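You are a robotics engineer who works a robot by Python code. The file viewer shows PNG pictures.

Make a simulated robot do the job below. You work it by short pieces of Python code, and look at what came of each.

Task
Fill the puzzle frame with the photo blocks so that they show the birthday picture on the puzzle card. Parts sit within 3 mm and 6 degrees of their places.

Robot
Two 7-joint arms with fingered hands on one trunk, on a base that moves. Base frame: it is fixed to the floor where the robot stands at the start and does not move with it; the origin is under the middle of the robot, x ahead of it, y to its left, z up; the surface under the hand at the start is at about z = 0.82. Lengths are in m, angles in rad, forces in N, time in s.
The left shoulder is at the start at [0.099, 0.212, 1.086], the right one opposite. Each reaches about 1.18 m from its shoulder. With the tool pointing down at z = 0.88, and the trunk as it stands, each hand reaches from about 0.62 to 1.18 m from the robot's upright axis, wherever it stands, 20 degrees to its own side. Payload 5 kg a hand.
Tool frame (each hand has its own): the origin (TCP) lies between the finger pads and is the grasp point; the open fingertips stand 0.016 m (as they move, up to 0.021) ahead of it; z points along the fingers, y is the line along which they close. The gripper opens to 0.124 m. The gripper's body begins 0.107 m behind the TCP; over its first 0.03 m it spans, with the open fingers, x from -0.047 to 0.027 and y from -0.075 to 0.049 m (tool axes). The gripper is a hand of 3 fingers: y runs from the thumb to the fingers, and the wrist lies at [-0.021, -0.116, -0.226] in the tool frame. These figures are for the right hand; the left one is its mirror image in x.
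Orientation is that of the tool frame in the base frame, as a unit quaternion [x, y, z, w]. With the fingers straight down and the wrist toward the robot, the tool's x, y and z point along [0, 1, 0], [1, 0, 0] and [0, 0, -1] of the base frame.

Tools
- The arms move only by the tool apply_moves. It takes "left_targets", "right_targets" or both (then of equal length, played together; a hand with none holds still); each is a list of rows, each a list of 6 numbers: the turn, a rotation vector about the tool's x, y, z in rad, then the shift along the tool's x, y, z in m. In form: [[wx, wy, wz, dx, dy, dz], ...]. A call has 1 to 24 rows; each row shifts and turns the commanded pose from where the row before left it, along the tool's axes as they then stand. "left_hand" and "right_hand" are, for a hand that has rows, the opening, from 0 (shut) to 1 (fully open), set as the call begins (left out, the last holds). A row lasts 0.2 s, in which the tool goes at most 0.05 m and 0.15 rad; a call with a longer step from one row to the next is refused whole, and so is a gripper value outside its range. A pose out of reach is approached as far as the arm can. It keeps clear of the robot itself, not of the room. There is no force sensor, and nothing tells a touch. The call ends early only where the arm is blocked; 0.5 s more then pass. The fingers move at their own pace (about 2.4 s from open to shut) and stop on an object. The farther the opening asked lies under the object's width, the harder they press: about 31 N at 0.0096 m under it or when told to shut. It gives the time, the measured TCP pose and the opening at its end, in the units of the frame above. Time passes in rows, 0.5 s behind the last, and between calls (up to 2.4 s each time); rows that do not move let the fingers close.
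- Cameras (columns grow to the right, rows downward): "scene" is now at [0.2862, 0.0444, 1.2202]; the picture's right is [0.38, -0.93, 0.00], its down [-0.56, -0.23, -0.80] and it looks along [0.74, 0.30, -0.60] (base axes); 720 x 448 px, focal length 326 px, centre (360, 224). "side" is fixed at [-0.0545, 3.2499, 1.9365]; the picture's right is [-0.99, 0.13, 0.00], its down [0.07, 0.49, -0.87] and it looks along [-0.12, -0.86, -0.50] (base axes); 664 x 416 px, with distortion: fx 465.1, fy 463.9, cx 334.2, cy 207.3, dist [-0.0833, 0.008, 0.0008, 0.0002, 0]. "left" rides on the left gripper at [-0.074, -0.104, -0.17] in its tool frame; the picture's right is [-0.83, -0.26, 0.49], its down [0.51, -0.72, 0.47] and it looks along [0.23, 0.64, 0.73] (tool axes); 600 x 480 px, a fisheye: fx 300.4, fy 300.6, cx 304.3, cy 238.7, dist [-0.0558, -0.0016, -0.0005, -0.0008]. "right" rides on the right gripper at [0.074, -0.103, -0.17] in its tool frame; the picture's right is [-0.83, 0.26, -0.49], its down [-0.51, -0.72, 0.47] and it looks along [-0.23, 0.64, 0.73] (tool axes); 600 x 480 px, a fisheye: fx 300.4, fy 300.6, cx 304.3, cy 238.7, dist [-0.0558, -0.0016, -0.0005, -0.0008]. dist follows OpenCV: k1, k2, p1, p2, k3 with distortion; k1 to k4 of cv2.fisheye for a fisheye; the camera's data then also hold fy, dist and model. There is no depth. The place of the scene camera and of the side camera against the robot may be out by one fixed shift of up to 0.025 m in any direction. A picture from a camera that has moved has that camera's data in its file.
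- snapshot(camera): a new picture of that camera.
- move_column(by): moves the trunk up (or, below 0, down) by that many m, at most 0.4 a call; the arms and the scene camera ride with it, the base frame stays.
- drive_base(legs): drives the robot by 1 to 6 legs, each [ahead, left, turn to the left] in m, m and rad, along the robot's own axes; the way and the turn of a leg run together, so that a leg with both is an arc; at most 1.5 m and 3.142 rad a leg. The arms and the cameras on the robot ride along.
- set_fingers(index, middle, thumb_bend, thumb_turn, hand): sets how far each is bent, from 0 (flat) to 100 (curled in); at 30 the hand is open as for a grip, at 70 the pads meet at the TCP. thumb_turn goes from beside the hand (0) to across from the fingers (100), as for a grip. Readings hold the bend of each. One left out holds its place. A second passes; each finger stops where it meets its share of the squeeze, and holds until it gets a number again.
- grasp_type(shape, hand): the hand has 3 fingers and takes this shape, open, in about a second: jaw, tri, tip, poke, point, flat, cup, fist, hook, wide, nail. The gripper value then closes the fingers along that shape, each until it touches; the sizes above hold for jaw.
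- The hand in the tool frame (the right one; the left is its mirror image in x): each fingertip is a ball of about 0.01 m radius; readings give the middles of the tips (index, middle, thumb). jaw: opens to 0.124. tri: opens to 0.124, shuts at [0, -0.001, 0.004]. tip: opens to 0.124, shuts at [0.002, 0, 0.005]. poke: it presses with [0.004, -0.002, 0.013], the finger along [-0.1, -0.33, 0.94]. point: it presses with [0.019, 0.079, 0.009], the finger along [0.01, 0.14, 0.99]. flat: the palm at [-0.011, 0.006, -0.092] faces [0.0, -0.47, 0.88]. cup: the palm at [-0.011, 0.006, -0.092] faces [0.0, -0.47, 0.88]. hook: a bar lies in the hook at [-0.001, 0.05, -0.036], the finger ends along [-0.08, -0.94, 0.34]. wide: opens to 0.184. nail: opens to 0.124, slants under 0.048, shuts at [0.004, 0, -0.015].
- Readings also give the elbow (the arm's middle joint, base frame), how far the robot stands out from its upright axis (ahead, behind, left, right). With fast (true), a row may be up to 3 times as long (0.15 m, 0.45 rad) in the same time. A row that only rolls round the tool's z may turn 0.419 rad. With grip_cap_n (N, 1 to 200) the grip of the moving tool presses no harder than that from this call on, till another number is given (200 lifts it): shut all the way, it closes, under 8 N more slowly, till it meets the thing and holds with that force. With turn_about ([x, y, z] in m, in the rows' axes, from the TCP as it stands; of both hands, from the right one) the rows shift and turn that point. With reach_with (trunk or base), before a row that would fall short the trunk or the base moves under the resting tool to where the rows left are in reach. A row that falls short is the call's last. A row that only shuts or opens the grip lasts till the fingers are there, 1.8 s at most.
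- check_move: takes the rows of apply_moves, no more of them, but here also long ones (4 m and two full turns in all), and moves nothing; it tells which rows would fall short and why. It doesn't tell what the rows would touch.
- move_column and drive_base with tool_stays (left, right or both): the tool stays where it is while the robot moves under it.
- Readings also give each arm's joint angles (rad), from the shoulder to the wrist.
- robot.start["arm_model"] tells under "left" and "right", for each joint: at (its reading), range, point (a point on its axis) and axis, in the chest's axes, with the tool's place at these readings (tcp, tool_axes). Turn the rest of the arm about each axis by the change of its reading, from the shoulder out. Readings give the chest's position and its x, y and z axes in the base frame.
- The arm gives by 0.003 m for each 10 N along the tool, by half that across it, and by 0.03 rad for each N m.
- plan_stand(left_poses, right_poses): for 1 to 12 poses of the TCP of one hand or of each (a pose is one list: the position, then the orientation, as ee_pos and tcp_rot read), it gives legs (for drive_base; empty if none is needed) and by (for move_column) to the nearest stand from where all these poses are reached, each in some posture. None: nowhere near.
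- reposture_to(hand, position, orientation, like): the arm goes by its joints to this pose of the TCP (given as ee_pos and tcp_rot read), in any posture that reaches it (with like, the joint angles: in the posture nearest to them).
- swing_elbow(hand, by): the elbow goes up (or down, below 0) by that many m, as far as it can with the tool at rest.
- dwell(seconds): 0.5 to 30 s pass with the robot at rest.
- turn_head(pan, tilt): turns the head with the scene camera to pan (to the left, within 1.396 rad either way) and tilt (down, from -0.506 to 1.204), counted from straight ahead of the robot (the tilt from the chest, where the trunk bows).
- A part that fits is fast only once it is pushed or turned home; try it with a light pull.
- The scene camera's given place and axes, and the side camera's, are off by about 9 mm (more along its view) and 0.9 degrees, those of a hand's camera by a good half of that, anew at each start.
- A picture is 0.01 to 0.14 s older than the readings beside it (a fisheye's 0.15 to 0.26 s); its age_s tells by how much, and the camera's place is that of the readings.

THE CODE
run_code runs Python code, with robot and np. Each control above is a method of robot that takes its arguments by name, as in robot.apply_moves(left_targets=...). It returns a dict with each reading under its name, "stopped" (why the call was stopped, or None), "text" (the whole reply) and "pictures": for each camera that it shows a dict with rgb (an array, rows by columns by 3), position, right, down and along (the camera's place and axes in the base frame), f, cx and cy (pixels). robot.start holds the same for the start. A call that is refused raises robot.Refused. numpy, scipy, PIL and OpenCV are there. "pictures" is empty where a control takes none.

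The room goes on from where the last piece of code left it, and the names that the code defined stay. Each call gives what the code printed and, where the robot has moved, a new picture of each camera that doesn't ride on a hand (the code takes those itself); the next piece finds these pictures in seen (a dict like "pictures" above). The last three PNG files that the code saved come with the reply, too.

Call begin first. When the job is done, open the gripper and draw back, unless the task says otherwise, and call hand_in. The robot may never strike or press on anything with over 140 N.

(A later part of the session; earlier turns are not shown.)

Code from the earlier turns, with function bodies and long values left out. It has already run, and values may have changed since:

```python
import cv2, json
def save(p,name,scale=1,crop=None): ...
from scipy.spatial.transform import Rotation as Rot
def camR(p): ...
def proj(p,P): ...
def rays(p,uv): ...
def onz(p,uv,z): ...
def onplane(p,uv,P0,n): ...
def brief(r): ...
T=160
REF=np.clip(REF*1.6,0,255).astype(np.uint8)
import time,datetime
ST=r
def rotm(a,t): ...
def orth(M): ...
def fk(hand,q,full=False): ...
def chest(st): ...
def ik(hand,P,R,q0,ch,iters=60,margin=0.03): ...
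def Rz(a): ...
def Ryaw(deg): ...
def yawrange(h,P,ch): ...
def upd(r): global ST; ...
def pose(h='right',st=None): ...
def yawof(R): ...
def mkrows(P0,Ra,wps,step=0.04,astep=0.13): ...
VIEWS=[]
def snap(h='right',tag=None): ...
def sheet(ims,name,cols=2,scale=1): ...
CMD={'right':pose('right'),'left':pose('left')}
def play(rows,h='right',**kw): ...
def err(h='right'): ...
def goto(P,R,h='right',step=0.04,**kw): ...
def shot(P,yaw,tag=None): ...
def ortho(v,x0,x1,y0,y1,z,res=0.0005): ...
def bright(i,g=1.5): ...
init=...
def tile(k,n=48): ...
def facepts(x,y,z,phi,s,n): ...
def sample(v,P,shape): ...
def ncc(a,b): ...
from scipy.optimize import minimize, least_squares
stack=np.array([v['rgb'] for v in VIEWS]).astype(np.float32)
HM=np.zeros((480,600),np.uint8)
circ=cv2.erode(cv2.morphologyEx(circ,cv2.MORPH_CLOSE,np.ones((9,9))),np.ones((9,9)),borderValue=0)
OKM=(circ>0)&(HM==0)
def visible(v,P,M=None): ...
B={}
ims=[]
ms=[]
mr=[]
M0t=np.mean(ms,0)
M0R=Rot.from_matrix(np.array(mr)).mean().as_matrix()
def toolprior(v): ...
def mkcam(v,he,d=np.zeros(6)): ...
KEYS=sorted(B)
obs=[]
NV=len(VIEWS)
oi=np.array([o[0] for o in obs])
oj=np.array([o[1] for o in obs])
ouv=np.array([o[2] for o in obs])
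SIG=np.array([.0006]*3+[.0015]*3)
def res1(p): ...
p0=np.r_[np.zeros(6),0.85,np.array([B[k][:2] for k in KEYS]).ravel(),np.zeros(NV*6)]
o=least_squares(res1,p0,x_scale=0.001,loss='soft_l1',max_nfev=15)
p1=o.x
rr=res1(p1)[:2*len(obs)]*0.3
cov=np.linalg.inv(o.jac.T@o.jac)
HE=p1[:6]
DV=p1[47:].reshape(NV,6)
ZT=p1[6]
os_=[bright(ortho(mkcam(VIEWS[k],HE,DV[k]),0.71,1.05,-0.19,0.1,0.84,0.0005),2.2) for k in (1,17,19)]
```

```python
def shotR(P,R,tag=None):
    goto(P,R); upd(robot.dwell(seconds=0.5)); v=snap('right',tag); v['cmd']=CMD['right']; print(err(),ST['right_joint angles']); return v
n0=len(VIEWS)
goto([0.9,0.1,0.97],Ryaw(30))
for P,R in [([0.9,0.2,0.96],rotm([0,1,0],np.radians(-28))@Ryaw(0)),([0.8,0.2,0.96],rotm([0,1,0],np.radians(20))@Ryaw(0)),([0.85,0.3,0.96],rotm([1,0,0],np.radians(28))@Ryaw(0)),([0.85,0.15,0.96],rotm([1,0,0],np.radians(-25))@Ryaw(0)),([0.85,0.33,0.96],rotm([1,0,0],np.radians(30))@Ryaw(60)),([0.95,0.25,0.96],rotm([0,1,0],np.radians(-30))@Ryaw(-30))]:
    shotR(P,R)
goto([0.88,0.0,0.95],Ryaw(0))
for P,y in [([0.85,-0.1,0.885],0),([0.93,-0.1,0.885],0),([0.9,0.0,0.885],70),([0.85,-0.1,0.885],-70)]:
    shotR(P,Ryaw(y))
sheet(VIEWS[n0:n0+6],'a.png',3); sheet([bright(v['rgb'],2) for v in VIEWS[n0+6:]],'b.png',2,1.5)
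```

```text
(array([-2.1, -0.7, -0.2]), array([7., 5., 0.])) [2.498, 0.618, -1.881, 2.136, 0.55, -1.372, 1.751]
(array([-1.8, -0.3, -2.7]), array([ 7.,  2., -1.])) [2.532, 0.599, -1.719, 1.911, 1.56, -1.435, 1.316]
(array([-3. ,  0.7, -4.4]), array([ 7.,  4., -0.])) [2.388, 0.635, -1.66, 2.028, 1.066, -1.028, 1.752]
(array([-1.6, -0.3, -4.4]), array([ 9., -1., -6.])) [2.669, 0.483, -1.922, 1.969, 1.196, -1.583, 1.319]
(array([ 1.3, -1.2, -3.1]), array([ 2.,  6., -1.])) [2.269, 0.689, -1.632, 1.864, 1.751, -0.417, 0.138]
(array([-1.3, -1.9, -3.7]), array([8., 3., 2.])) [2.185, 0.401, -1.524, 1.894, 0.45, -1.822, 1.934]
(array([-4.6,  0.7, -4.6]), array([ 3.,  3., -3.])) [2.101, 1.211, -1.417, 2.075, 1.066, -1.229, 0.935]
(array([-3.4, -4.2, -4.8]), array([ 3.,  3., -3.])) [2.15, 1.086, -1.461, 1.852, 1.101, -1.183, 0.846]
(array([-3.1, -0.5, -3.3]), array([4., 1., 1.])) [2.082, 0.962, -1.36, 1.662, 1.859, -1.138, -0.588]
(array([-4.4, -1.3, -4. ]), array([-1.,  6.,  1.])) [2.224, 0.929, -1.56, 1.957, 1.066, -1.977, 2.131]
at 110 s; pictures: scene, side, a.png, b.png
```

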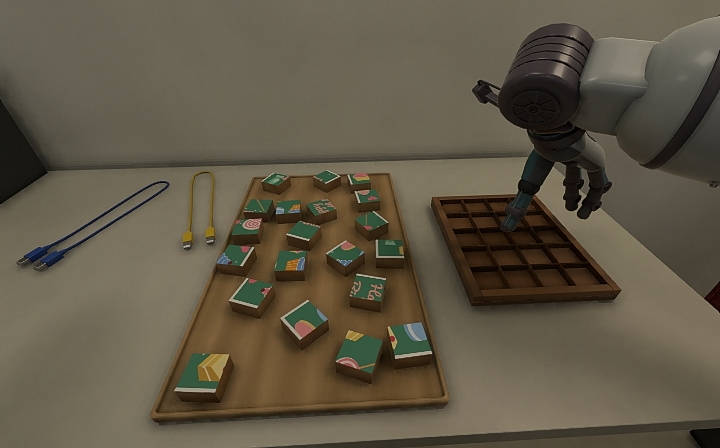

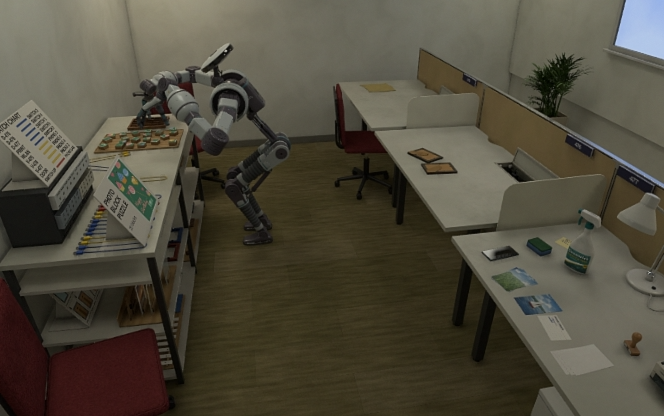

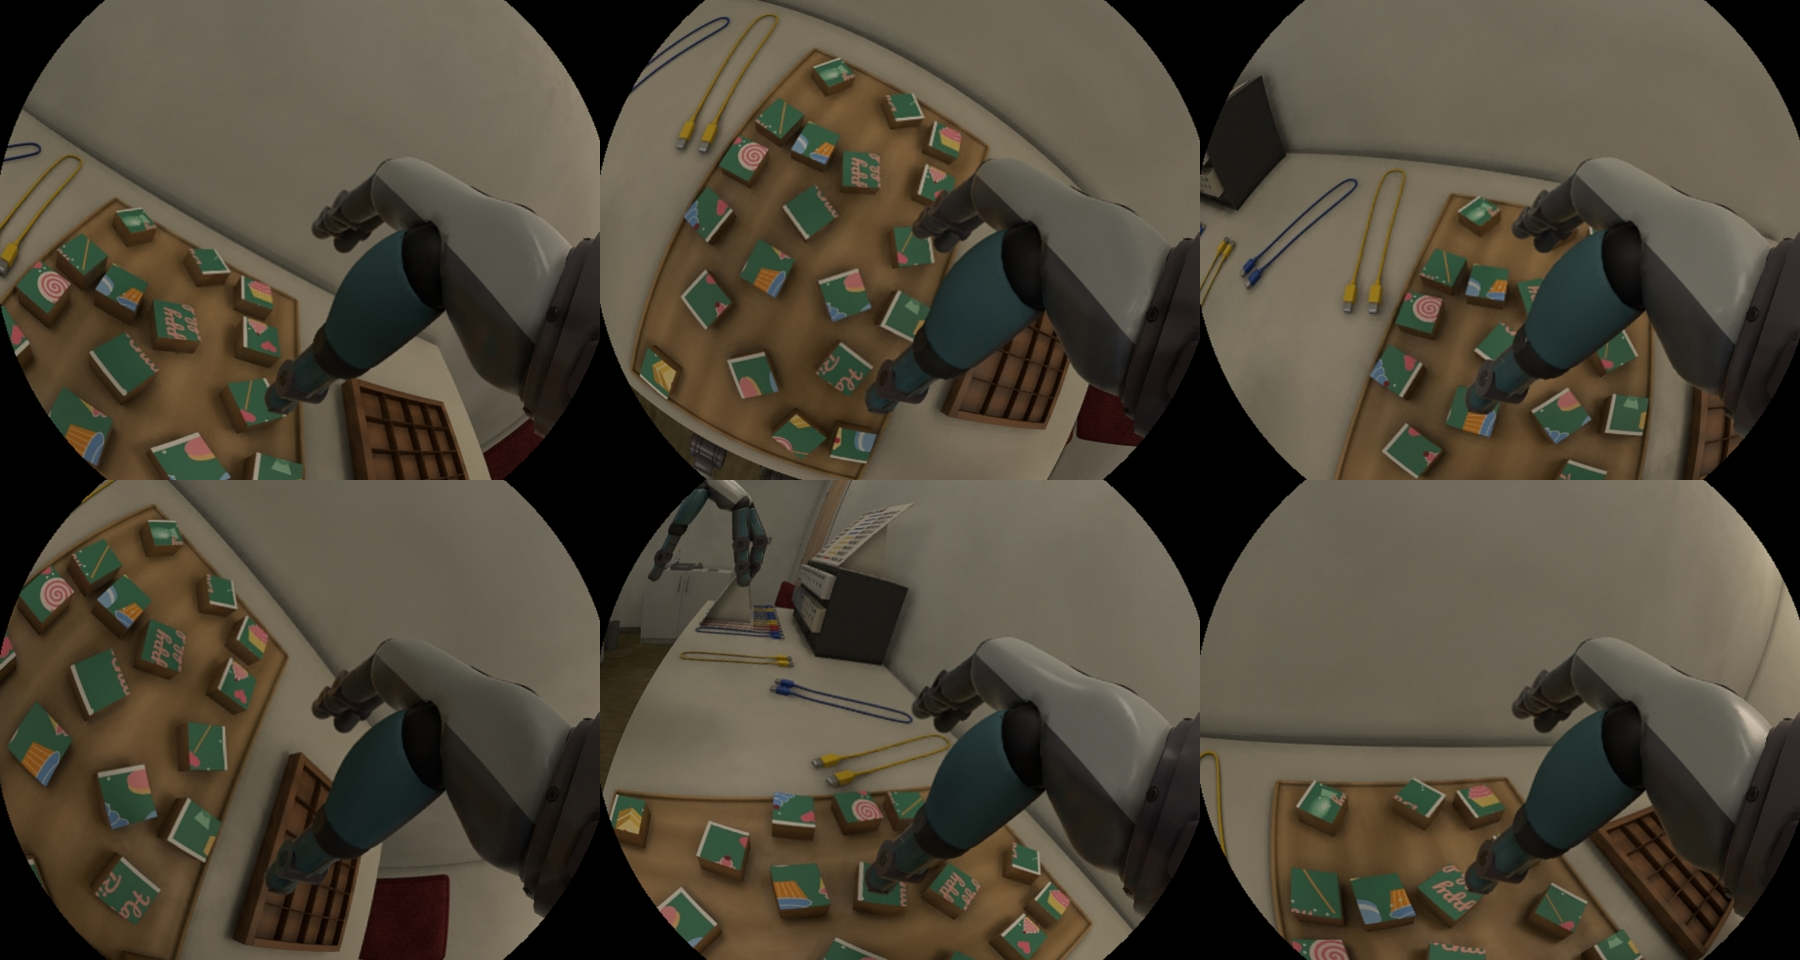

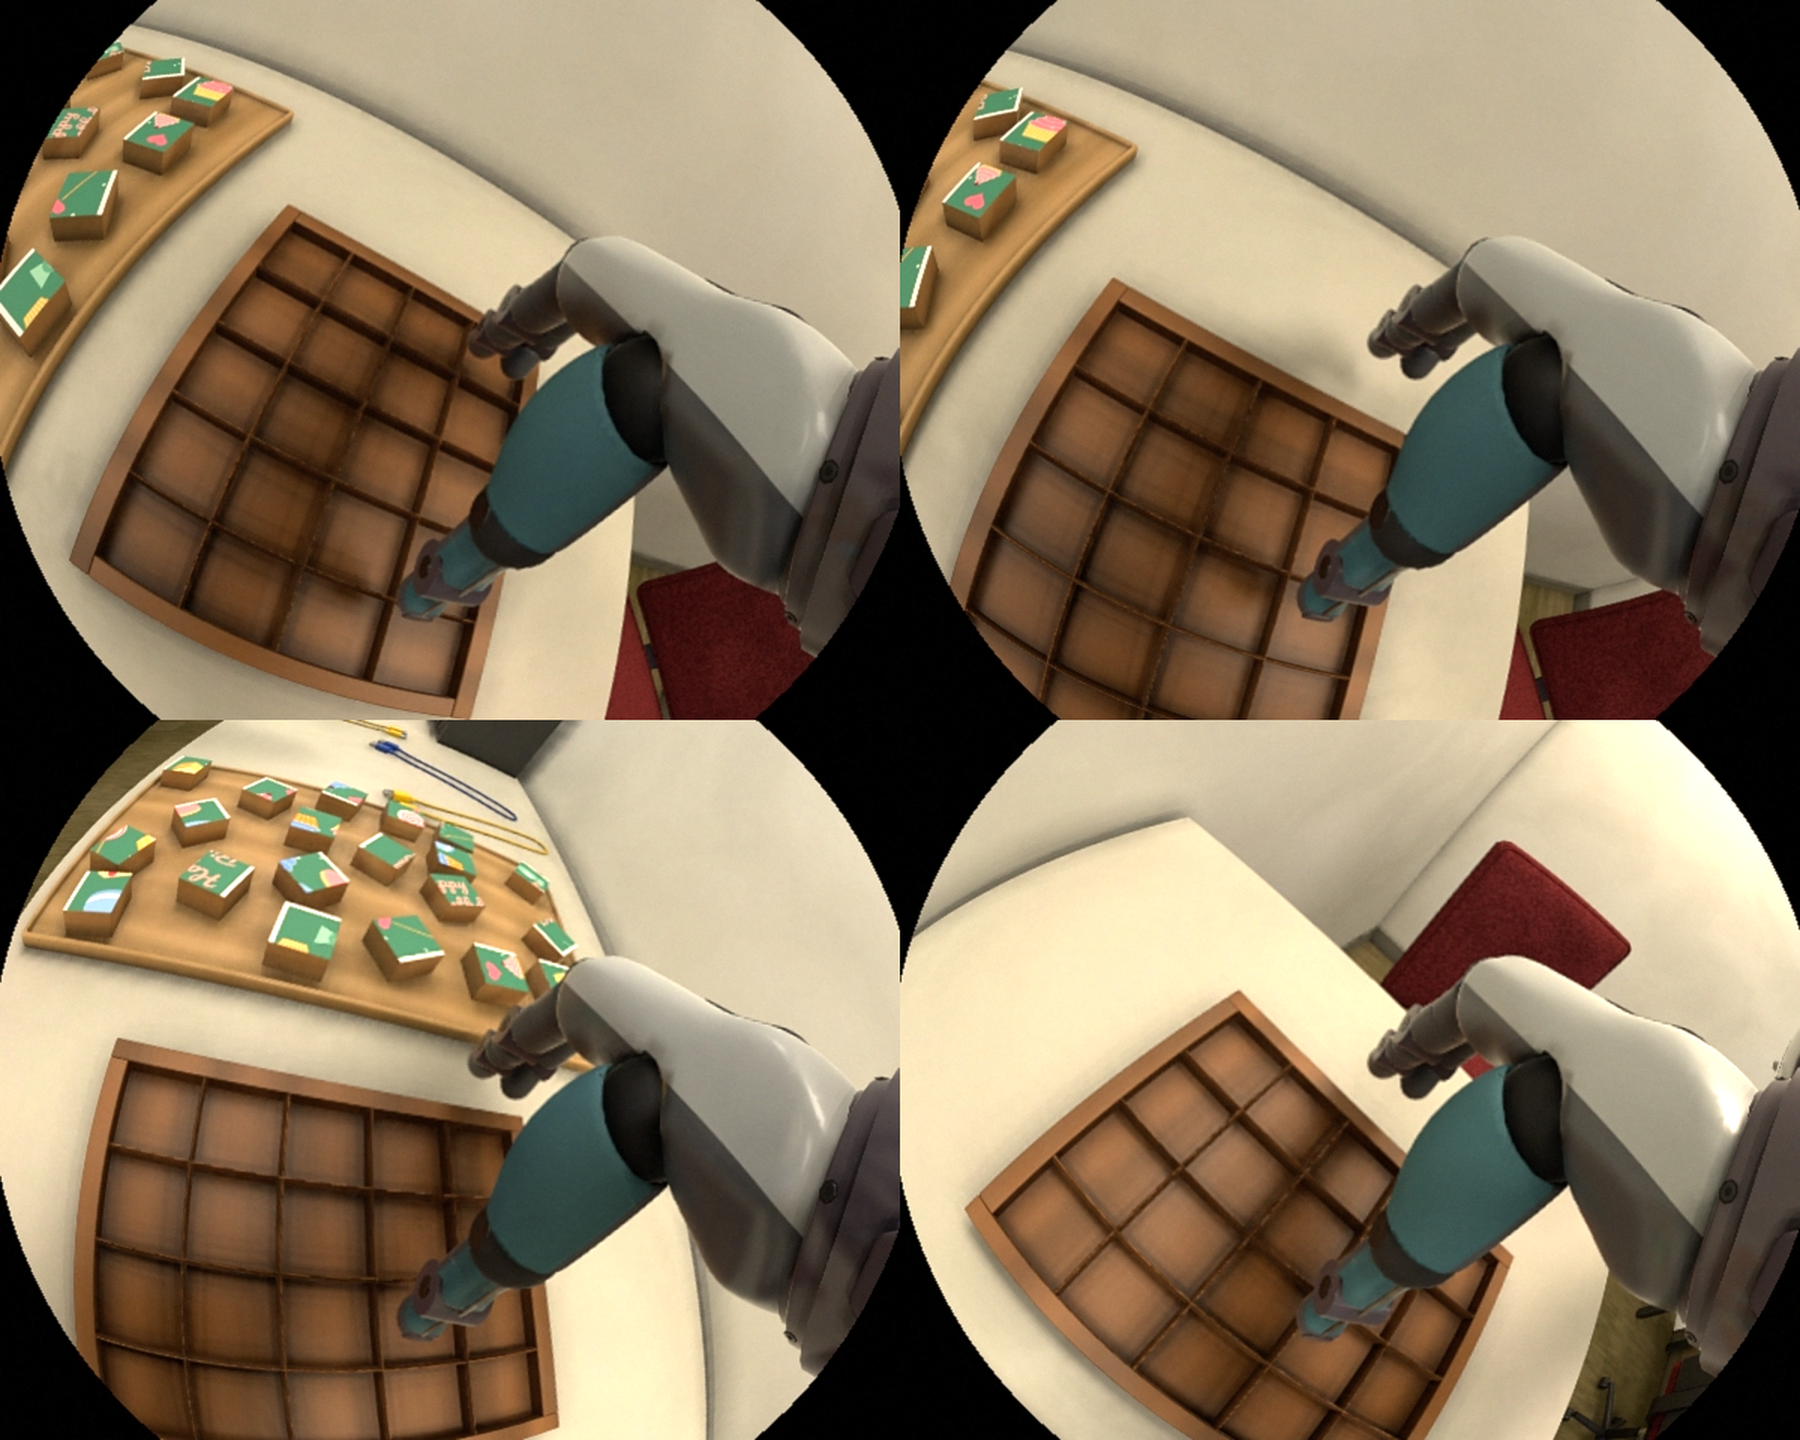

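```python
from scipy.ndimage import map_coordinates, gaussian_filter1d
def edges(c,A,Bp,ts,outdir,search=2.5,pol=0,M=None,thr=3.0):
    # outdir: 3D direction that counts as +normal; pol 0: colour gradient, +1 brighter outward, -1 darker outward
    A=np.array(A,float);Bp=np.array(Bp,float); ts=np.array(ts)
    P=A+(Bp-A)*ts[:,None]; d=(Bp-A)/np.linalg.norm(Bp-A)
    uv=proj(c,P); tg=proj(c,P+d*1e-3)-uv; tg/=np.linalg.norm(tg,axis=1)[:,None]
    nr=np.c_[-tg[:,1],tg[:,0]]; sg=np.sign(((proj(c,P+np.array(outdir)*1e-3)-uv)*nr).sum(1)); nr*=sg[:,None]
    vis=visible(c,P,M)
    if 'f32' not in c: c['f32']=c['rgb'].astype(np.float32)
    s=np.arange(-search-1.5,search+1.51,0.25); a=np.arange(-2,2.1,1.0)
    Q=uv[:,None,None,:]+nr[:,None,None,:]*s[None,:,None,None]+tg[:,None,None,:]*a[None,None,:,None]
    Qs=Q.reshape(len(ts),-1,2).astype(np.float32)
    I=cv2.remap(c['f32'],Qs[...,0],Qs[...,1],cv2.INTER_CUBIC).reshape(len(ts),len(s),len(a),3).mean(2)
    g=gaussian_filter1d(I,2.0,axis=1,order=1,mode='nearest')*4
    g=np.linalg.norm(g,axis=2) if pol==0 else pol*g.sum(2)/1.73
    out=[]
    for i in range(len(ts)):
        if not vis[i]: continue
        gi=g[i]; w=np.where(np.abs(s)<=search,1-0.5*(s/search)**2,0)
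        pk=[j for j in range(1,len(s)-1) if gi[j]>gi[j-1] and gi[j]>=gi[j+1] and w[j]>0 and gi[j]>thr]
        if not pk: continue
        j=max(pk,key=lambda j:gi[j]*w[j]); off=0.5*(gi[j-1]-gi[j+1])/(gi[j-1]-2*gi[j]+gi[j+1])
        out.append((ts[i],uv[i]+nr[i]*(s[j]+0.25*off),nr[i],gi[j]))
    return out
SQ=np.array([[1,1],[1,-1],[-1,-1],[-1,1]],float)   # corners: up-left, up-right, down-right, down-left
OUT=np.array([[1,0],[0,-1],[-1,0],[0,1]],float)
def r2(a): return np.array([[np.cos(a),-np.sin(a)],[np.sin(a),np.cos(a)]])
def rect(x,y,a,ha,hb,z): return np.c_[(SQ*[ha,hb])@r2(a).T+[x,y],np.full(4,z)]
# frame start values from the ortho picture
fc=np.array([[103,192],[478,175]]); 
FR=dict(x=1.05-0.0005*420,y=0.1-0.0005*302,a=np.radians(2.5),z=0.84,ai=0.118,bi=0.0945,ao=0.129,bo=0.1055)
BS=0.044
NV=len(VIEWS); DV=np.vstack([DV,np.zeros((NV-len(DV),6))])
def collect(search):
    O=[]
    for i,v in enumerate(VIEWS):
        if i==11: continue
        c=mkcam(v,HE,DV[i])
        for j,k in enumerate(KEYS):
            x,y,a=B[k]; d=np.array([x,y,ZT])-c['position']
            if np.linalg.norm(d)>0.42 or -d[2]/np.linalg.norm(d)<0.6: continue
            C=rect(x,y,a,BS/2,BS/2,ZT)
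            for e in range(4):
                for t,uv,n,g in edges(c,C[e],C[(e+1)%4],[.2,.4,.6,.8],np.r_[r2(a)@OUT[e],0],search): O.append((i,j,e,t,*uv,*n))
        for j,(ha,hb) in ((20,(FR['ai'],FR['bi'])),(21,(FR['ao'],FR['bo']))):
            C=rect(FR['x'],FR['y'],FR['a'],ha,hb,FR['z']); d=C.mean(0)-c['position']
            if np.linalg.norm(d)>0.45: continue
            for e in range(4):
                od=np.r_[r2(FR['a'])@OUT[e],0]; nn=5 if e%2 else 4
                ts=np.concatenate([(np.arange(nn)+f)/nn for f in(.3,.5,.7)])
                side=(c['position']-C[e])@od
                if j==20: pol=1
                elif side<0: pol=1
                elif side>0.06: pol=-1
                else: continue
                for t,uv,n,g in edges(c,C[e],C[(e+1)%4],ts,od,search+0.5,pol,thr=2): O.append((i,j,e,t,*uv,*n))
    return np.array(O)
from scipy.sparse import lil_matrix
def BA(O):
    global HE,ZT,BS,DV
    oi,oj,oe=O[:,0].astype(int),O[:,1].astype(int),O[:,2].astype(int); t=O[:,3]
    loc=SQ[oe]*(1-t[:,None])+SQ[(oe+1)%4]*t[:,None]; idx={i:np.where(oi==i)[0] for i in set(oi)}
    def res(p):
        he=p[:6]; f=p[8:16]; bl=p[16:76].reshape(20,3); D=p[76:].reshape(-1,6)
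        tab=np.vstack([np.c_[bl,np.full(20,p[7]/2),np.full(20,p[7]/2),np.full(20,p[6])],[*f[:3],f[4],f[5],f[3]],[*f[:3],f[6],f[7],f[3]]])[oj]
        l=loc*tab[:,3:5]; cs,sn=np.cos(tab[:,2]),np.sin(tab[:,2])
        P=np.c_[tab[:,0]+cs*l[:,0]-sn*l[:,1],tab[:,1]+sn*l[:,0]+cs*l[:,1],tab[:,5]]
        r=np.zeros(len(O))
        for i,m in idx.items(): r[m]=((proj(mkcam(VIEWS[i],he,D[i]),P[m])-O[m,4:6])*O[m,6:8]).sum(1)
        rr=r/0.4; rr=np.sign(rr)*np.sqrt(np.log1p(rr**2))
        res.r=r
        return np.r_[rr,(D/SIG).ravel(),he[:3]/0.005,he[3:]/0.01]
    p0=np.r_[HE,ZT,BS,[FR[k] for k in('x','y','a','z','ai','bi','ao','bo')],np.array([B[k] for k in KEYS]).ravel(),DV.ravel()]
    o=least_squares(res,p0,x_scale=0.001,max_nfev=8); p=o.x; res(p)
    HE=p[:6];ZT=p[6];BS=p[7];DV=p[76:].reshape(-1,6)
    for k,x in zip(('x','y','a','z','ai','bi','ao','bo'),p[8:16]): FR[k]=x
    for j,k in enumerate(KEYS): B[k]=p[16+3*j:19+3*j].copy()
    sd=np.sqrt(np.diag(np.linalg.inv(o.jac.T@o.jac)))
    print(len(O),'med',np.median(np.abs(res.r[oj<20])).round(3),np.median(np.abs(res.r[oj>=20])).round(3),'HE',HE.round(4),'ZT',round(ZT,4),'BS',round(BS,4),{k:round(x,4) for k,x in FR.items()}); print(sd[:16].round(5))
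t0=time.time()
BA(collect(3.5)); print(time.time()-t0)
BA(collect(2.0)); print(DV.std(0))
```

```text
4846 med 0.112 0.077 HE [ 0.0034  0.0008 -0.0034  0.0058 -0.0015  0.0036] ZT 0.8515 BS 0.0437 {'x': np.float64(0.8402), 'y': np.float64(-0.0509), 'a': np.float64(0.0478), 'z': np.float64(0.8436), 'ai': np.float64(0.1181), 'bi': np.float64(0.0943), 'ao': np.float64(0.1297), 'bo': np.float64(0.106)}
[2.0e-04 2.1e-04 5.5e-04 4.1e-04 4.0e-04 6.8e-04 5.9e-04 4.0e-05 2.0e-04
 2.0e-04 6.9e-04 5.9e-04 1.0e-04 8.0e-05 1.1e-04 9.0e-05]
16.006392240524292
4861 med 0.112 0.078 HE [ 0.0034  0.0008 -0.0034  0.006  -0.0015  0.0036] ZT 0.8515 BS 0.0437 {'x': np.float64(0.8401), 'y': np.float64(-0.0509), 'a': np.float64(0.0479), 'z': np.float64(0.8437), 'ai': np.float64(0.1181), 'bi': np.float64(0.0943), 'ao': np.float64(0.1297), 'bo': np.float64(0.106)}
[2.0e-04 2.0e-04 5.5e-04 4.1e-04 4.0e-04 6.8e-04 5.9e-04 4.0e-05 2.0e-04
 2.0e-04 6.9e-04 5.9e-04 1.0e-04 8.0e-05 1.1e-04 9.0e-05]
[0.00040175 0.00043396 0.00037964 0.00062078 0.00048696 0.0011214 ]
at 110 s; pictures: none, as the robot has not moved
```

```python
PITCH=0.0476
def f2w(a,b,z): return np.r_[r2(FR['a'])@[a,b]+[FR['x'],FR['y']],z]
def cell(k): return f2w((2-k[0])*PITCH,(1.5-k[1])*PITCH,0)[:2]
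def wall(c,A,Bp,z0=0.81,z1=0.86,res=0.0002,g=2.5):
    A=np.array(A[:2]);Bp=np.array(Bp[:2]); n=int(np.linalg.norm(Bp-A)/res); zs=np.arange(z1,z0,-res)
    xy=A+(Bp-A)*np.linspace(0,1,n)[:,None]; P=np.concatenate([np.c_[xy,np.full(n,z)] for z in zs])
    uv=proj(c,P).astype(np.float32).reshape(len(zs),n,2)
    im=bright(cv2.remap(c['rgb'],uv[...,0],uv[...,1],cv2.INTER_CUBIC),g).copy()
    for z in np.arange(0.815,0.86,0.005):
        r_=int(round((z1-z)/res)); cv2.line(im,(0,r_),(12,r_),(0,255,255),1); cv2.putText(im,'%d'%round(z*1000),(14,r_+4),0,0.35,(0,255,255),1)
    return im
cam=lambda i:mkcam(VIEWS[i],HE,DV[i])
ims=[]
for i in (26,7,23):
    ims.append(wall(cam(i),f2w(FR['ai'],0.095,0),f2w(FR['ai'],0.0,0)))
    ims.append(wall(cam(i),f2w(1.5*PITCH-0.0009,0.095,0),f2w(1.5*PITCH-0.0009,0.0,0)))
    ims.append(wall(cam(i),f2w(0.1,FR['bo'],0),f2w(0.005,FR['bo'],0),g=1.5))
for i,k,e in ((28,(4,3),0),(26,(2,0),1),(7,(2,1),2)):
    C=rect(*B[k],BS/2,BS/2,ZT); A_,B_=C[e],C[(e+1)%4]
    ims.append(wall(cam(i),A_-(B_-A_)*0.4,B_+(B_-A_)*0.4))
sheet(ims,'a.png',3,1.2)
ims=[]
for i in (3,5,8):
    ims.append(wall(cam(i),f2w(0.1,-FR['bi'],0),f2w(0.005,-FR['bi'],0)))
    ims.append(wall(cam(i),f2w(0.1,-PITCH+0.0009,0),f2w(0.005,-PITCH+0.0009,0)))
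    ims.append(wall(cam(i),f2w(0.1,FR['bo'],0),f2w(0.005,FR['bo'],0),g=1.5))
sheet(ims,'b.png',3,1.2)
```

```text
at 110 s; pictures: a.png, b.png
```

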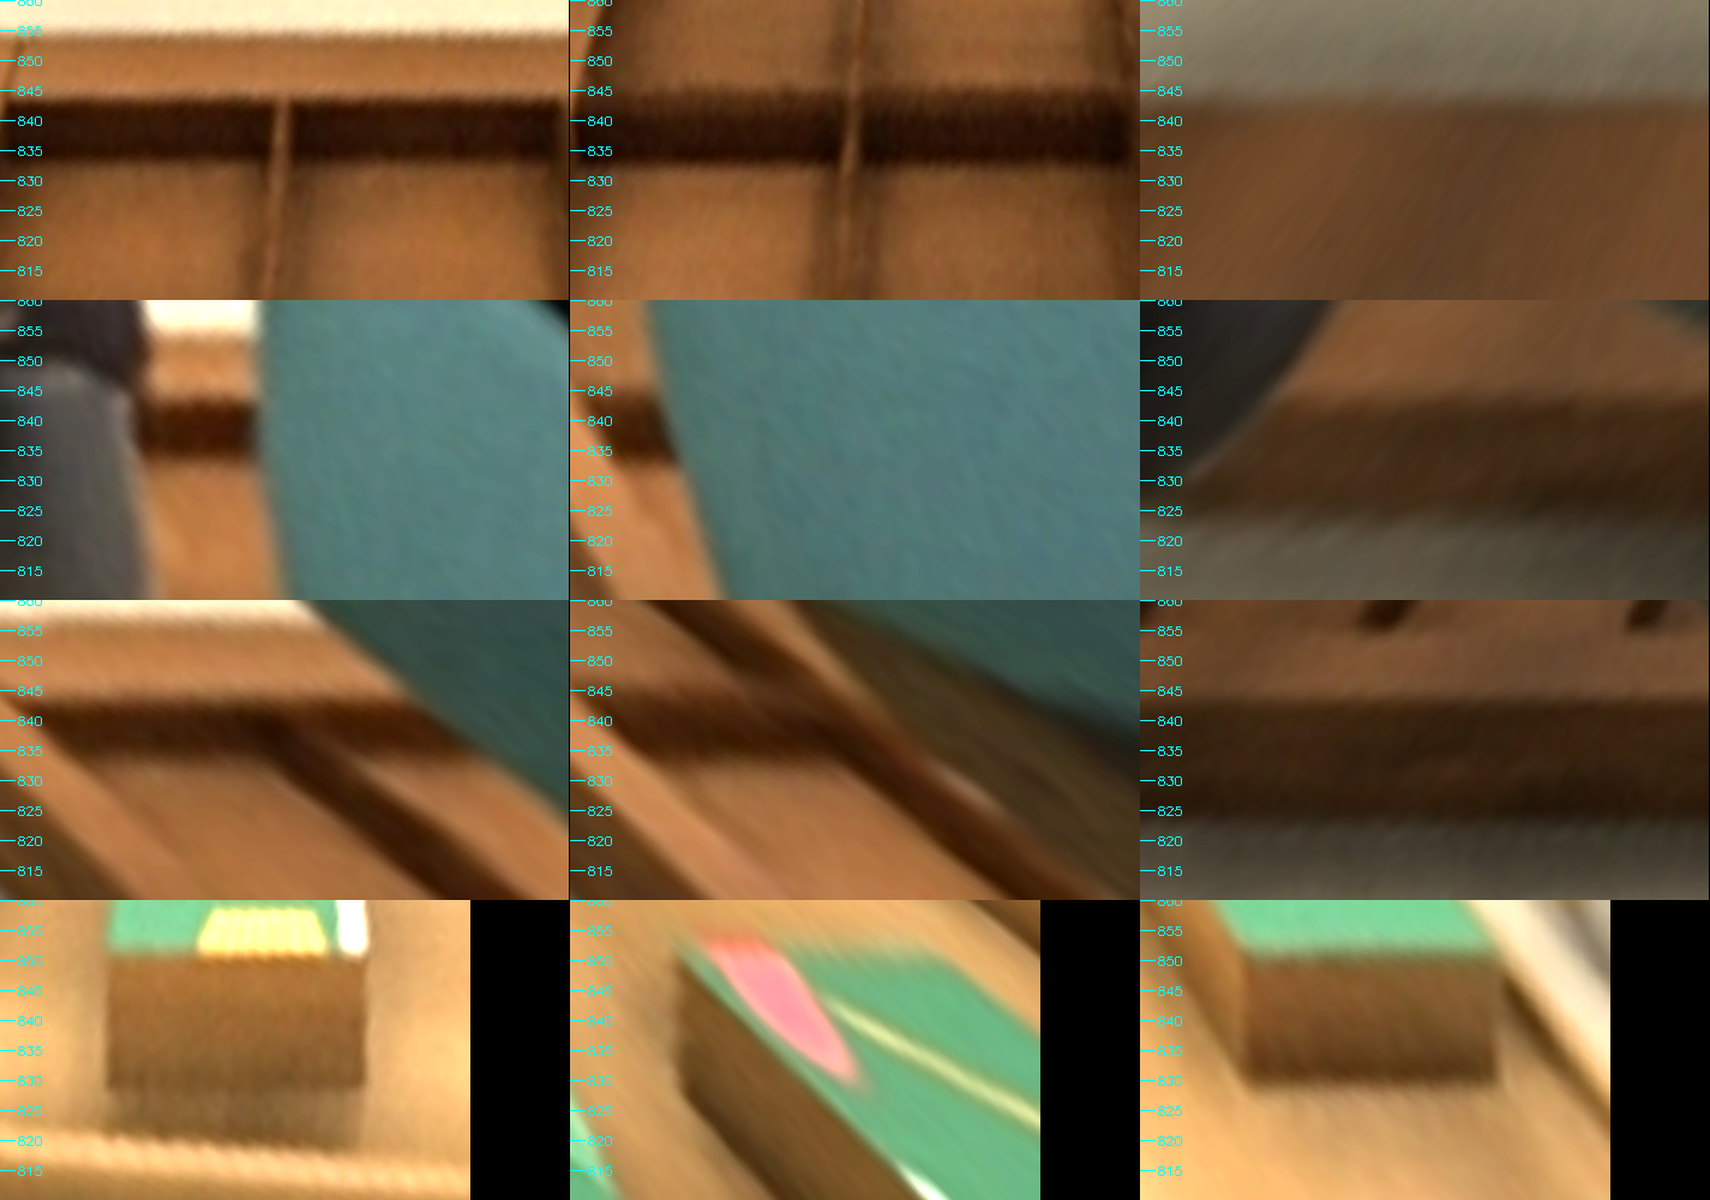

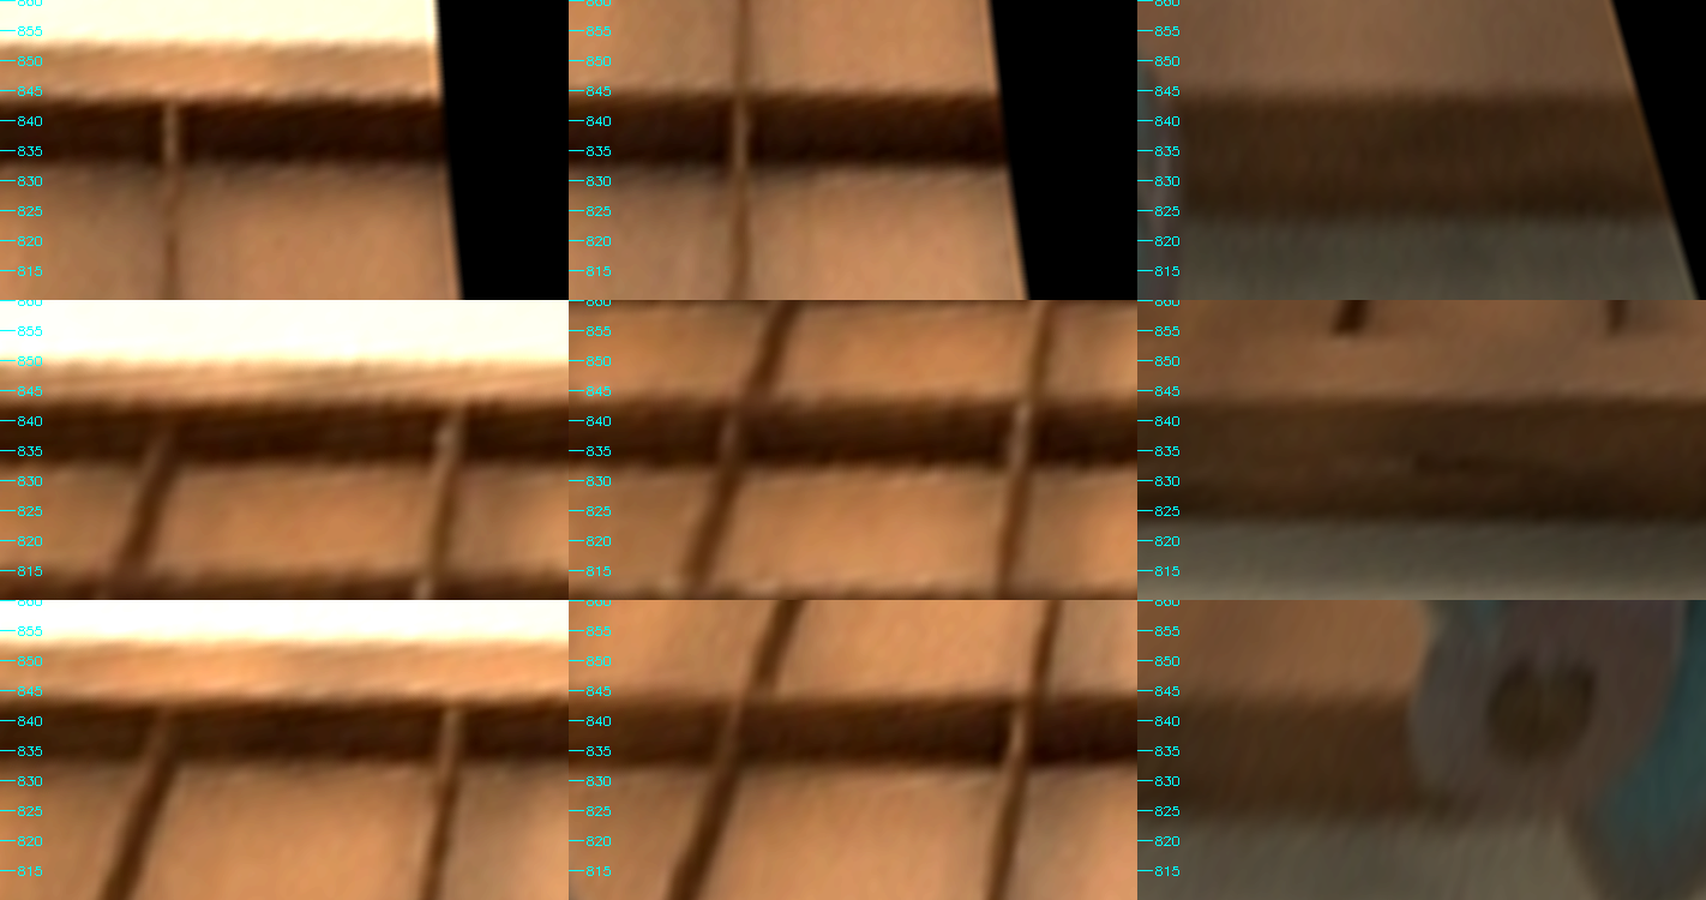

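```python
goto([0.85,-0.05,0.95],Ryaw(-30))
CMD['left']=pose('left')
rows=mkrows(*CMD['left'],[([0.52,0.82,1.08],Ryaw(20))])
print(robot.check_move(left_targets=rows)['text'])
r=play(rows,'left'); brief(r); print(r['left_elbow'])
Z=[[0]*6]
for g in (0.55,0.5,0.45,0.4,0.35):
    r=play(Z,right_hand=g); print(g,r['time_s'],r['right_grip_width'],r['right_fingertips'],r['right_bend'],err())
v=snap(); save(bright(v['rgb']),'a.png',1.6)
```

```text
every row is in reach
left fingertips at the last pose, as now bent (base frame): [[0.589, 0.835, 1.077], [0.581, 0.858, 1.076], [0.452, 0.794, 1.079]]
{'stopped': None, 'time_s': 114.4, 'left_ee_pos': [0.5195, 0.8192, 1.0768], 'left_tcp_rot': [0.573, 0.82, -0.001, 0.001], 'right_ee_pos': [0.8455, -0.0519, 0.9453], 'right_tcp_rot': [0.867, 0.498, 0.002, -0.002], 'robot x, y, heading': [0.1154, 0.2143, -0.0], 'chest position': [0.1979, 0.2158, 1.1012]}
[0.1495, 0.8846, 0.9483]
0.55 116.3 0.0676 [[0.0071, 0.0423, 0.0046], [-0.015, 0.0439, 0.0042], [-0.0001, -0.0446, 0.0027]] [48.0, 48.0, 48.0, 100.0] (array([-4.5, -1.9, -4.3]), array([ 5., -1., -4.]))
0.5 117.1 0.0623 [[0.0077, 0.0401, 0.0046], [-0.0143, 0.0412, 0.0051], [-0.0002, -0.0413, 0.0043]] [50.0, 50.0, 50.0, 100.0] (array([-4.5, -1.9, -4.3]), array([ 5., -1., -4.]))
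0.45 118.1 0.0546 [[0.0083, 0.0358, 0.0047], [-0.0149, 0.0365, 0.0046], [0.0004, -0.0365, 0.003]] [53.0, 52.0, 53.0, 100.0] (array([-4.5, -1.9, -4.3]), array([ 5., -1., -4.]))
0.4 118.9 0.0475 [[0.0082, 0.0329, 0.0045], [-0.0147, 0.0341, 0.0039], [0.0003, -0.0335, 0.0044]] [55.0, 54.0, 55.0, 100.0] (array([-4.5, -1.9, -4.4]), array([ 5., -1., -4.]))
0.35 119.7 0.0429 [[0.0083, 0.0316, 0.0049], [-0.0153, 0.032, 0.0055], [0.0003, -0.0335, 0.0044]] [56.0, 56.0, 56.0, 100.0] (array([-4.5, -1.9, -4.3]), array([ 5., -1., -4.]))
at 120 s; pictures: scene, side, a.png
```

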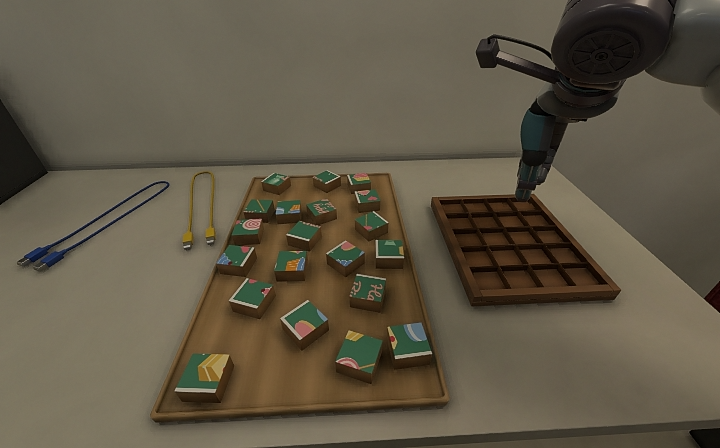

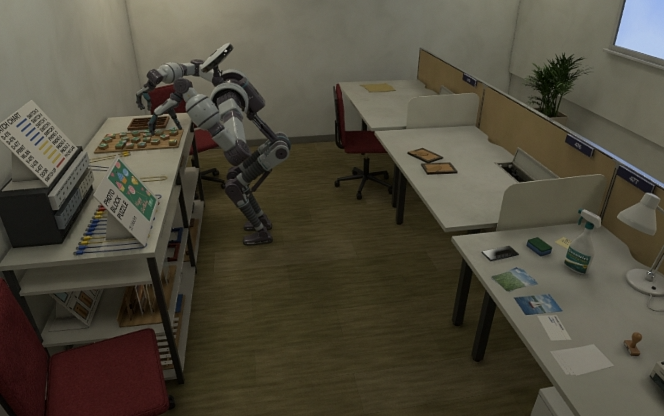

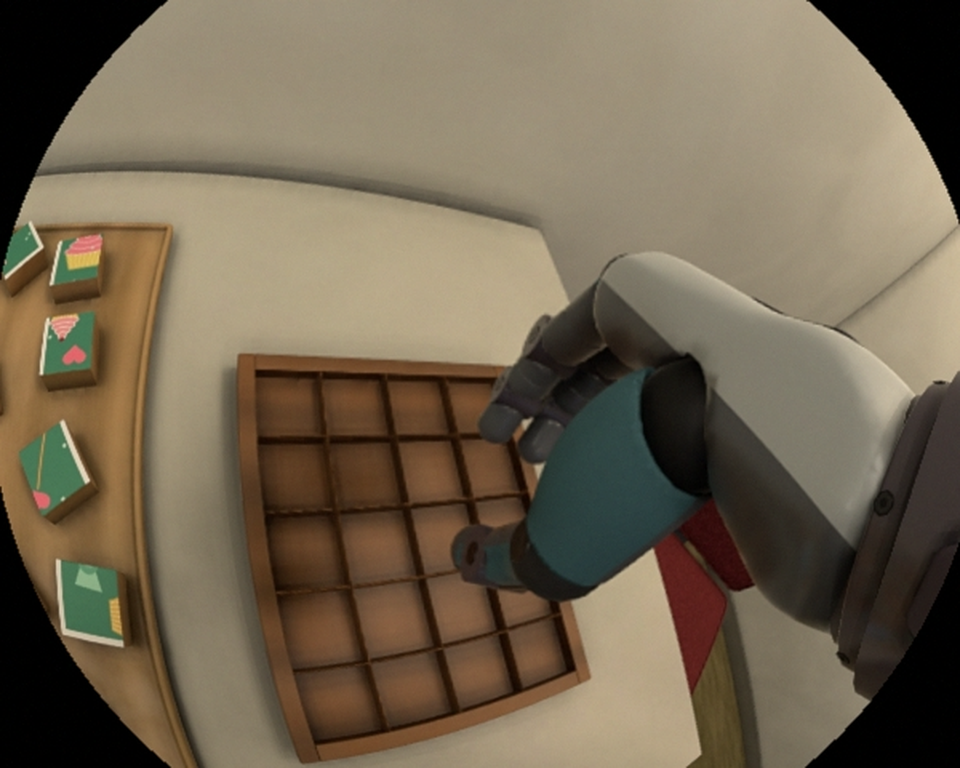

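```python
XO=-0.003   # block centre in tool x
def wrap(a): return (a+180)%360-180
def sqdist(p,b):
    l=np.abs(r2(-b[2])@(np.array(p)-b[:2]))-BS/2
    return np.linalg.norm(np.maximum(l,0))
def tips_at(k,yaw,yy=0.0365):
    R=Ryaw(yaw)[:2,:2]; c=B[k][:2]-R@[XO,0]
    return [c+R@np.array(t) for t in ([0.008,yy],[-0.015,yy],[0,-yy])]
ch=chest(ST); q00=np.array(ST['right_joint angles'])
def reach(P,yaw):
    q,ok=ik('right',[0.85,0.1,0.92],Ryaw(0),q00,ch)
    for s in np.linspace(0,1,12)[1:]:
        q,ok=ik('right',np.array([0.85,0.1,0.92])*(1-s)+s*np.array(P),Ryaw(yaw*s),q,ch)
    return ok
OPT={}
for k in KEYS:
    for psi in (-90,0,90):
        yp=wrap(psi+np.degrees(B[k][2]))
        if not -112<=yp<=112: continue
        cl={k2:min(sqdist(t,B[k2]) for t in tips_at(k,yp))-0.01 for k2 in KEYS if k2!=k}
        bl=[k2 for k2,d in cl.items() if d<0.004]
        ok=reach([*B[k][:2],0.853],yp) and reach([*B[k][:2],0.91],yp) and reach([*cell(k),0.86],psi+2.7)
        print(k,psi,round(yp),'reach',ok,{b:round(cl[b]*1000) for b in bl})
        if ok: OPT.setdefault(k,[]).append((psi,yp,bl))
def nb(k,psi): 
    return [(k[0]-1,k[1]),(k[0]+1,k[1])] if psi==0 else [(k[0],k[1]-1),(k[0],k[1]+1)]
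def plan(done=(),W=4000):
    beam={frozenset(done):(0,[])}
    for step in range(20-len(done)):
        new={}
        for S,(c,seq) in beam.items():
            for k in KEYS:
                if k in S: continue
                for psi,yp,bl in OPT.get(k,[]):
                    if any(b not in S for b in bl): continue
                    n=sum(x in S for x in nb(k,psi)); cc=c+[0,10,12][n]+0.3*(abs(yp)/100)**4
                    S2=S|{k}
                    if S2 not in new or new[S2][0]>cc: new[S2]=(cc,seq+[(k,psi,round(yp),n)])
        beam=new
    return min(beam.values(),key=lambda x:x[0])
# exact DP over subsets
def planDP(done=()):
    ix={k:i for i,k in enumerate(KEYS)}; N=1<<20; A=np.arange(N); pc=np.zeros(N,np.int8)
    for i in range(20): pc+=((A>>i)&1).astype(np.int8)
    V=np.full(N,1e9); V[N-1]=0; ch_=np.full(N,-1); acts=[(k,*o) for k in KEYS for o in OPT.get(k,[])]
    for lev in range(19,len(done)-1,-1):
        S=A[pc==lev]; best=np.full(len(S),1e9); ba=np.full(len(S),-1)
        for a,(k,psi,yp,bl) in enumerate(acts):
            ok=(S>>ix[k])&1==0
            for b in bl: ok&=(S>>ix[b])&1==1
            n=sum(((S>>ix[x])&1) for x in nb(k,psi) if x in ix)
            c=np.where(ok,np.array([0,10,12])[n]*(1-0.001*lev)+0.3*(abs(yp)/100)**4+V[S|(1<<ix[k])],1e9)
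            m=c<best; best[m]=c[m]; ba[m]=a
        V[S]=best; ch_[S]=ba
    s=sum(1<<ix[k] for k in done); seq=[]; print('cost',V[s])
    while s!=N-1 and ch_[s]>=0:
        k,psi,yp,bl=acts[ch_[s]]; seq.append((k,psi,round(yp),sum((s>>ix[x])&1 for x in nb(k,psi) if x in ix))); s|=1<<ix[k]
    return seq
SEQ=planDP(); print(SEQ)
```

```text
(0, 0) -90 -18 reach True {(1, 1): 1}
(0, 0) 0 72 reach True {}
(0, 1) 0 -99 reach True {}
(0, 1) 90 -9 reach True {(2, 1): 4}
(0, 2) -90 -44 reach True {}
(0, 2) 0 46 reach True {}
(0, 3) -90 43 reach True {}
(1, 0) -90 -78 reach True {(4, 0): 3}
(1, 0) 0 12 reach True {}
(1, 0) 90 102 reach True {(4, 0): -4}
(1, 1) 0 -90 reach True {}
(1, 1) 90 0 reach True {(4, 1): 2}
(1, 2) -90 97 reach True {(3, 1): -10, (3, 2): -10}
(1, 2) 90 -83 reach True {(3, 1): -7, (3, 2): -10}
(1, 3) 0 -82 reach False {(2, 2): -10}
(1, 3) 90 8 reach False {}
(2, 0) 90 -55 reach True {}
(2, 1) -90 -86 reach True {}
(2, 1) 0 4 reach True {(3, 2): -4}
(2, 1) 90 94 reach True {}
(2, 2) -90 -19 reach False {(1, 3): 1}
(2, 2) 0 71 reach True {(1, 3): -2}
(2, 3) 0 -92 reach False {}
(2, 3) 90 -2 reach True {}
(3, 0) 0 -103 reach False {}
(3, 0) 90 -13 reach True {}
(3, 1) -90 29 reach True {}
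(3, 2) -90 -94 reach True {(1, 2): -10}
(3, 2) 0 -4 reach True {(2, 1): -3}
(3, 2) 90 86 reach True {(1, 2): -10}
(3, 3) -90 101 reach True {}
(3, 3) 90 -79 reach True {}
(4, 0) -90 47 reach True {}
(4, 1) 0 -23 reach True {(3, 1): 2}
(4, 1) 90 67 reach True {}
(4, 2) 90 -25 reach True {}
(4, 3) 0 -91 reach True {(0, 2): 1}
(4, 3) 90 -1 reach True {}
cost 1000000000.0
[]
at 120 s; pictures: none, as the robot has not moved
```

```python
def mkopt(done=()):
    global OPT
    OPT={}
    for k in KEYS:
        if k in done: continue
        for psi in (-90,0,90):
            yp=wrap(psi+np.degrees(B[k][2]))
            if not -112<=yp<=112: continue
            cl={k2:min(sqdist(t,B[k2]) for t in tips_at(k,yp))-0.01 for k2 in KEYS if k2!=k and k2 not in done}
            OPT.setdefault(k,[]).append((psi,yp,[k2 for k2,d in cl.items() if d<0.004]))
mkopt(); SEQ=planDP(); print(SEQ)
ch0=ch
for d in [(-0.04,0,0),(-0.08,0,0),(0,0,0.08),(-0.04,0.03,0.05)]:
    ch=(ch0[0]+d,ch0[1])
    print(d,[(k,psi) for k,psi,yp,n in SEQ if not(reach([*B[k][:2],0.853],yp) and reach([*B[k][:2],0.91],yp) and reach([*cell(k),0.86],psi+2.7)and reach([*cell(k),0.91],psi+2.7))])
ch=ch0
```

```text
cost 54.21295520427179
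[((0, 3), -90, 43, 0), ((1, 3), 90, 8, 0), ((2, 1), -90, -86, 0), ((0, 1), 90, -9, 0), ((0, 2), 0, 46, 0), ((2, 3), 90, -2, 0), ((2, 2), 0, 71, 0), ((3, 1), -90, 29, 0), ((3, 0), 0, -103, 0), ((4, 0), -90, 47, 0), ((4, 2), 90, -25, 0), ((4, 3), 0, -91, 0), ((3, 3), 90, -79, 0), ((4, 1), 0, -23, 1), ((1, 1), 90, 0, 0), ((1, 0), 0, 12, 0), ((0, 0), -90, -18, 1), ((2, 0), 90, -55, 1), ((3, 2), 0, -4, 2), ((1, 2), 90, -83, 2)]
(-0.04, 0, 0) [((1, 3), 90)]
(-0.08, 0, 0) []
(0, 0, 0.08) [((1, 3), 90), ((3, 0), 0), ((4, 3), 0)]
(-0.04, 0.03, 0.05) [((1, 3), 90), ((3, 0), 0)]
at 120 s; pictures: none, as the robot has not moved
```

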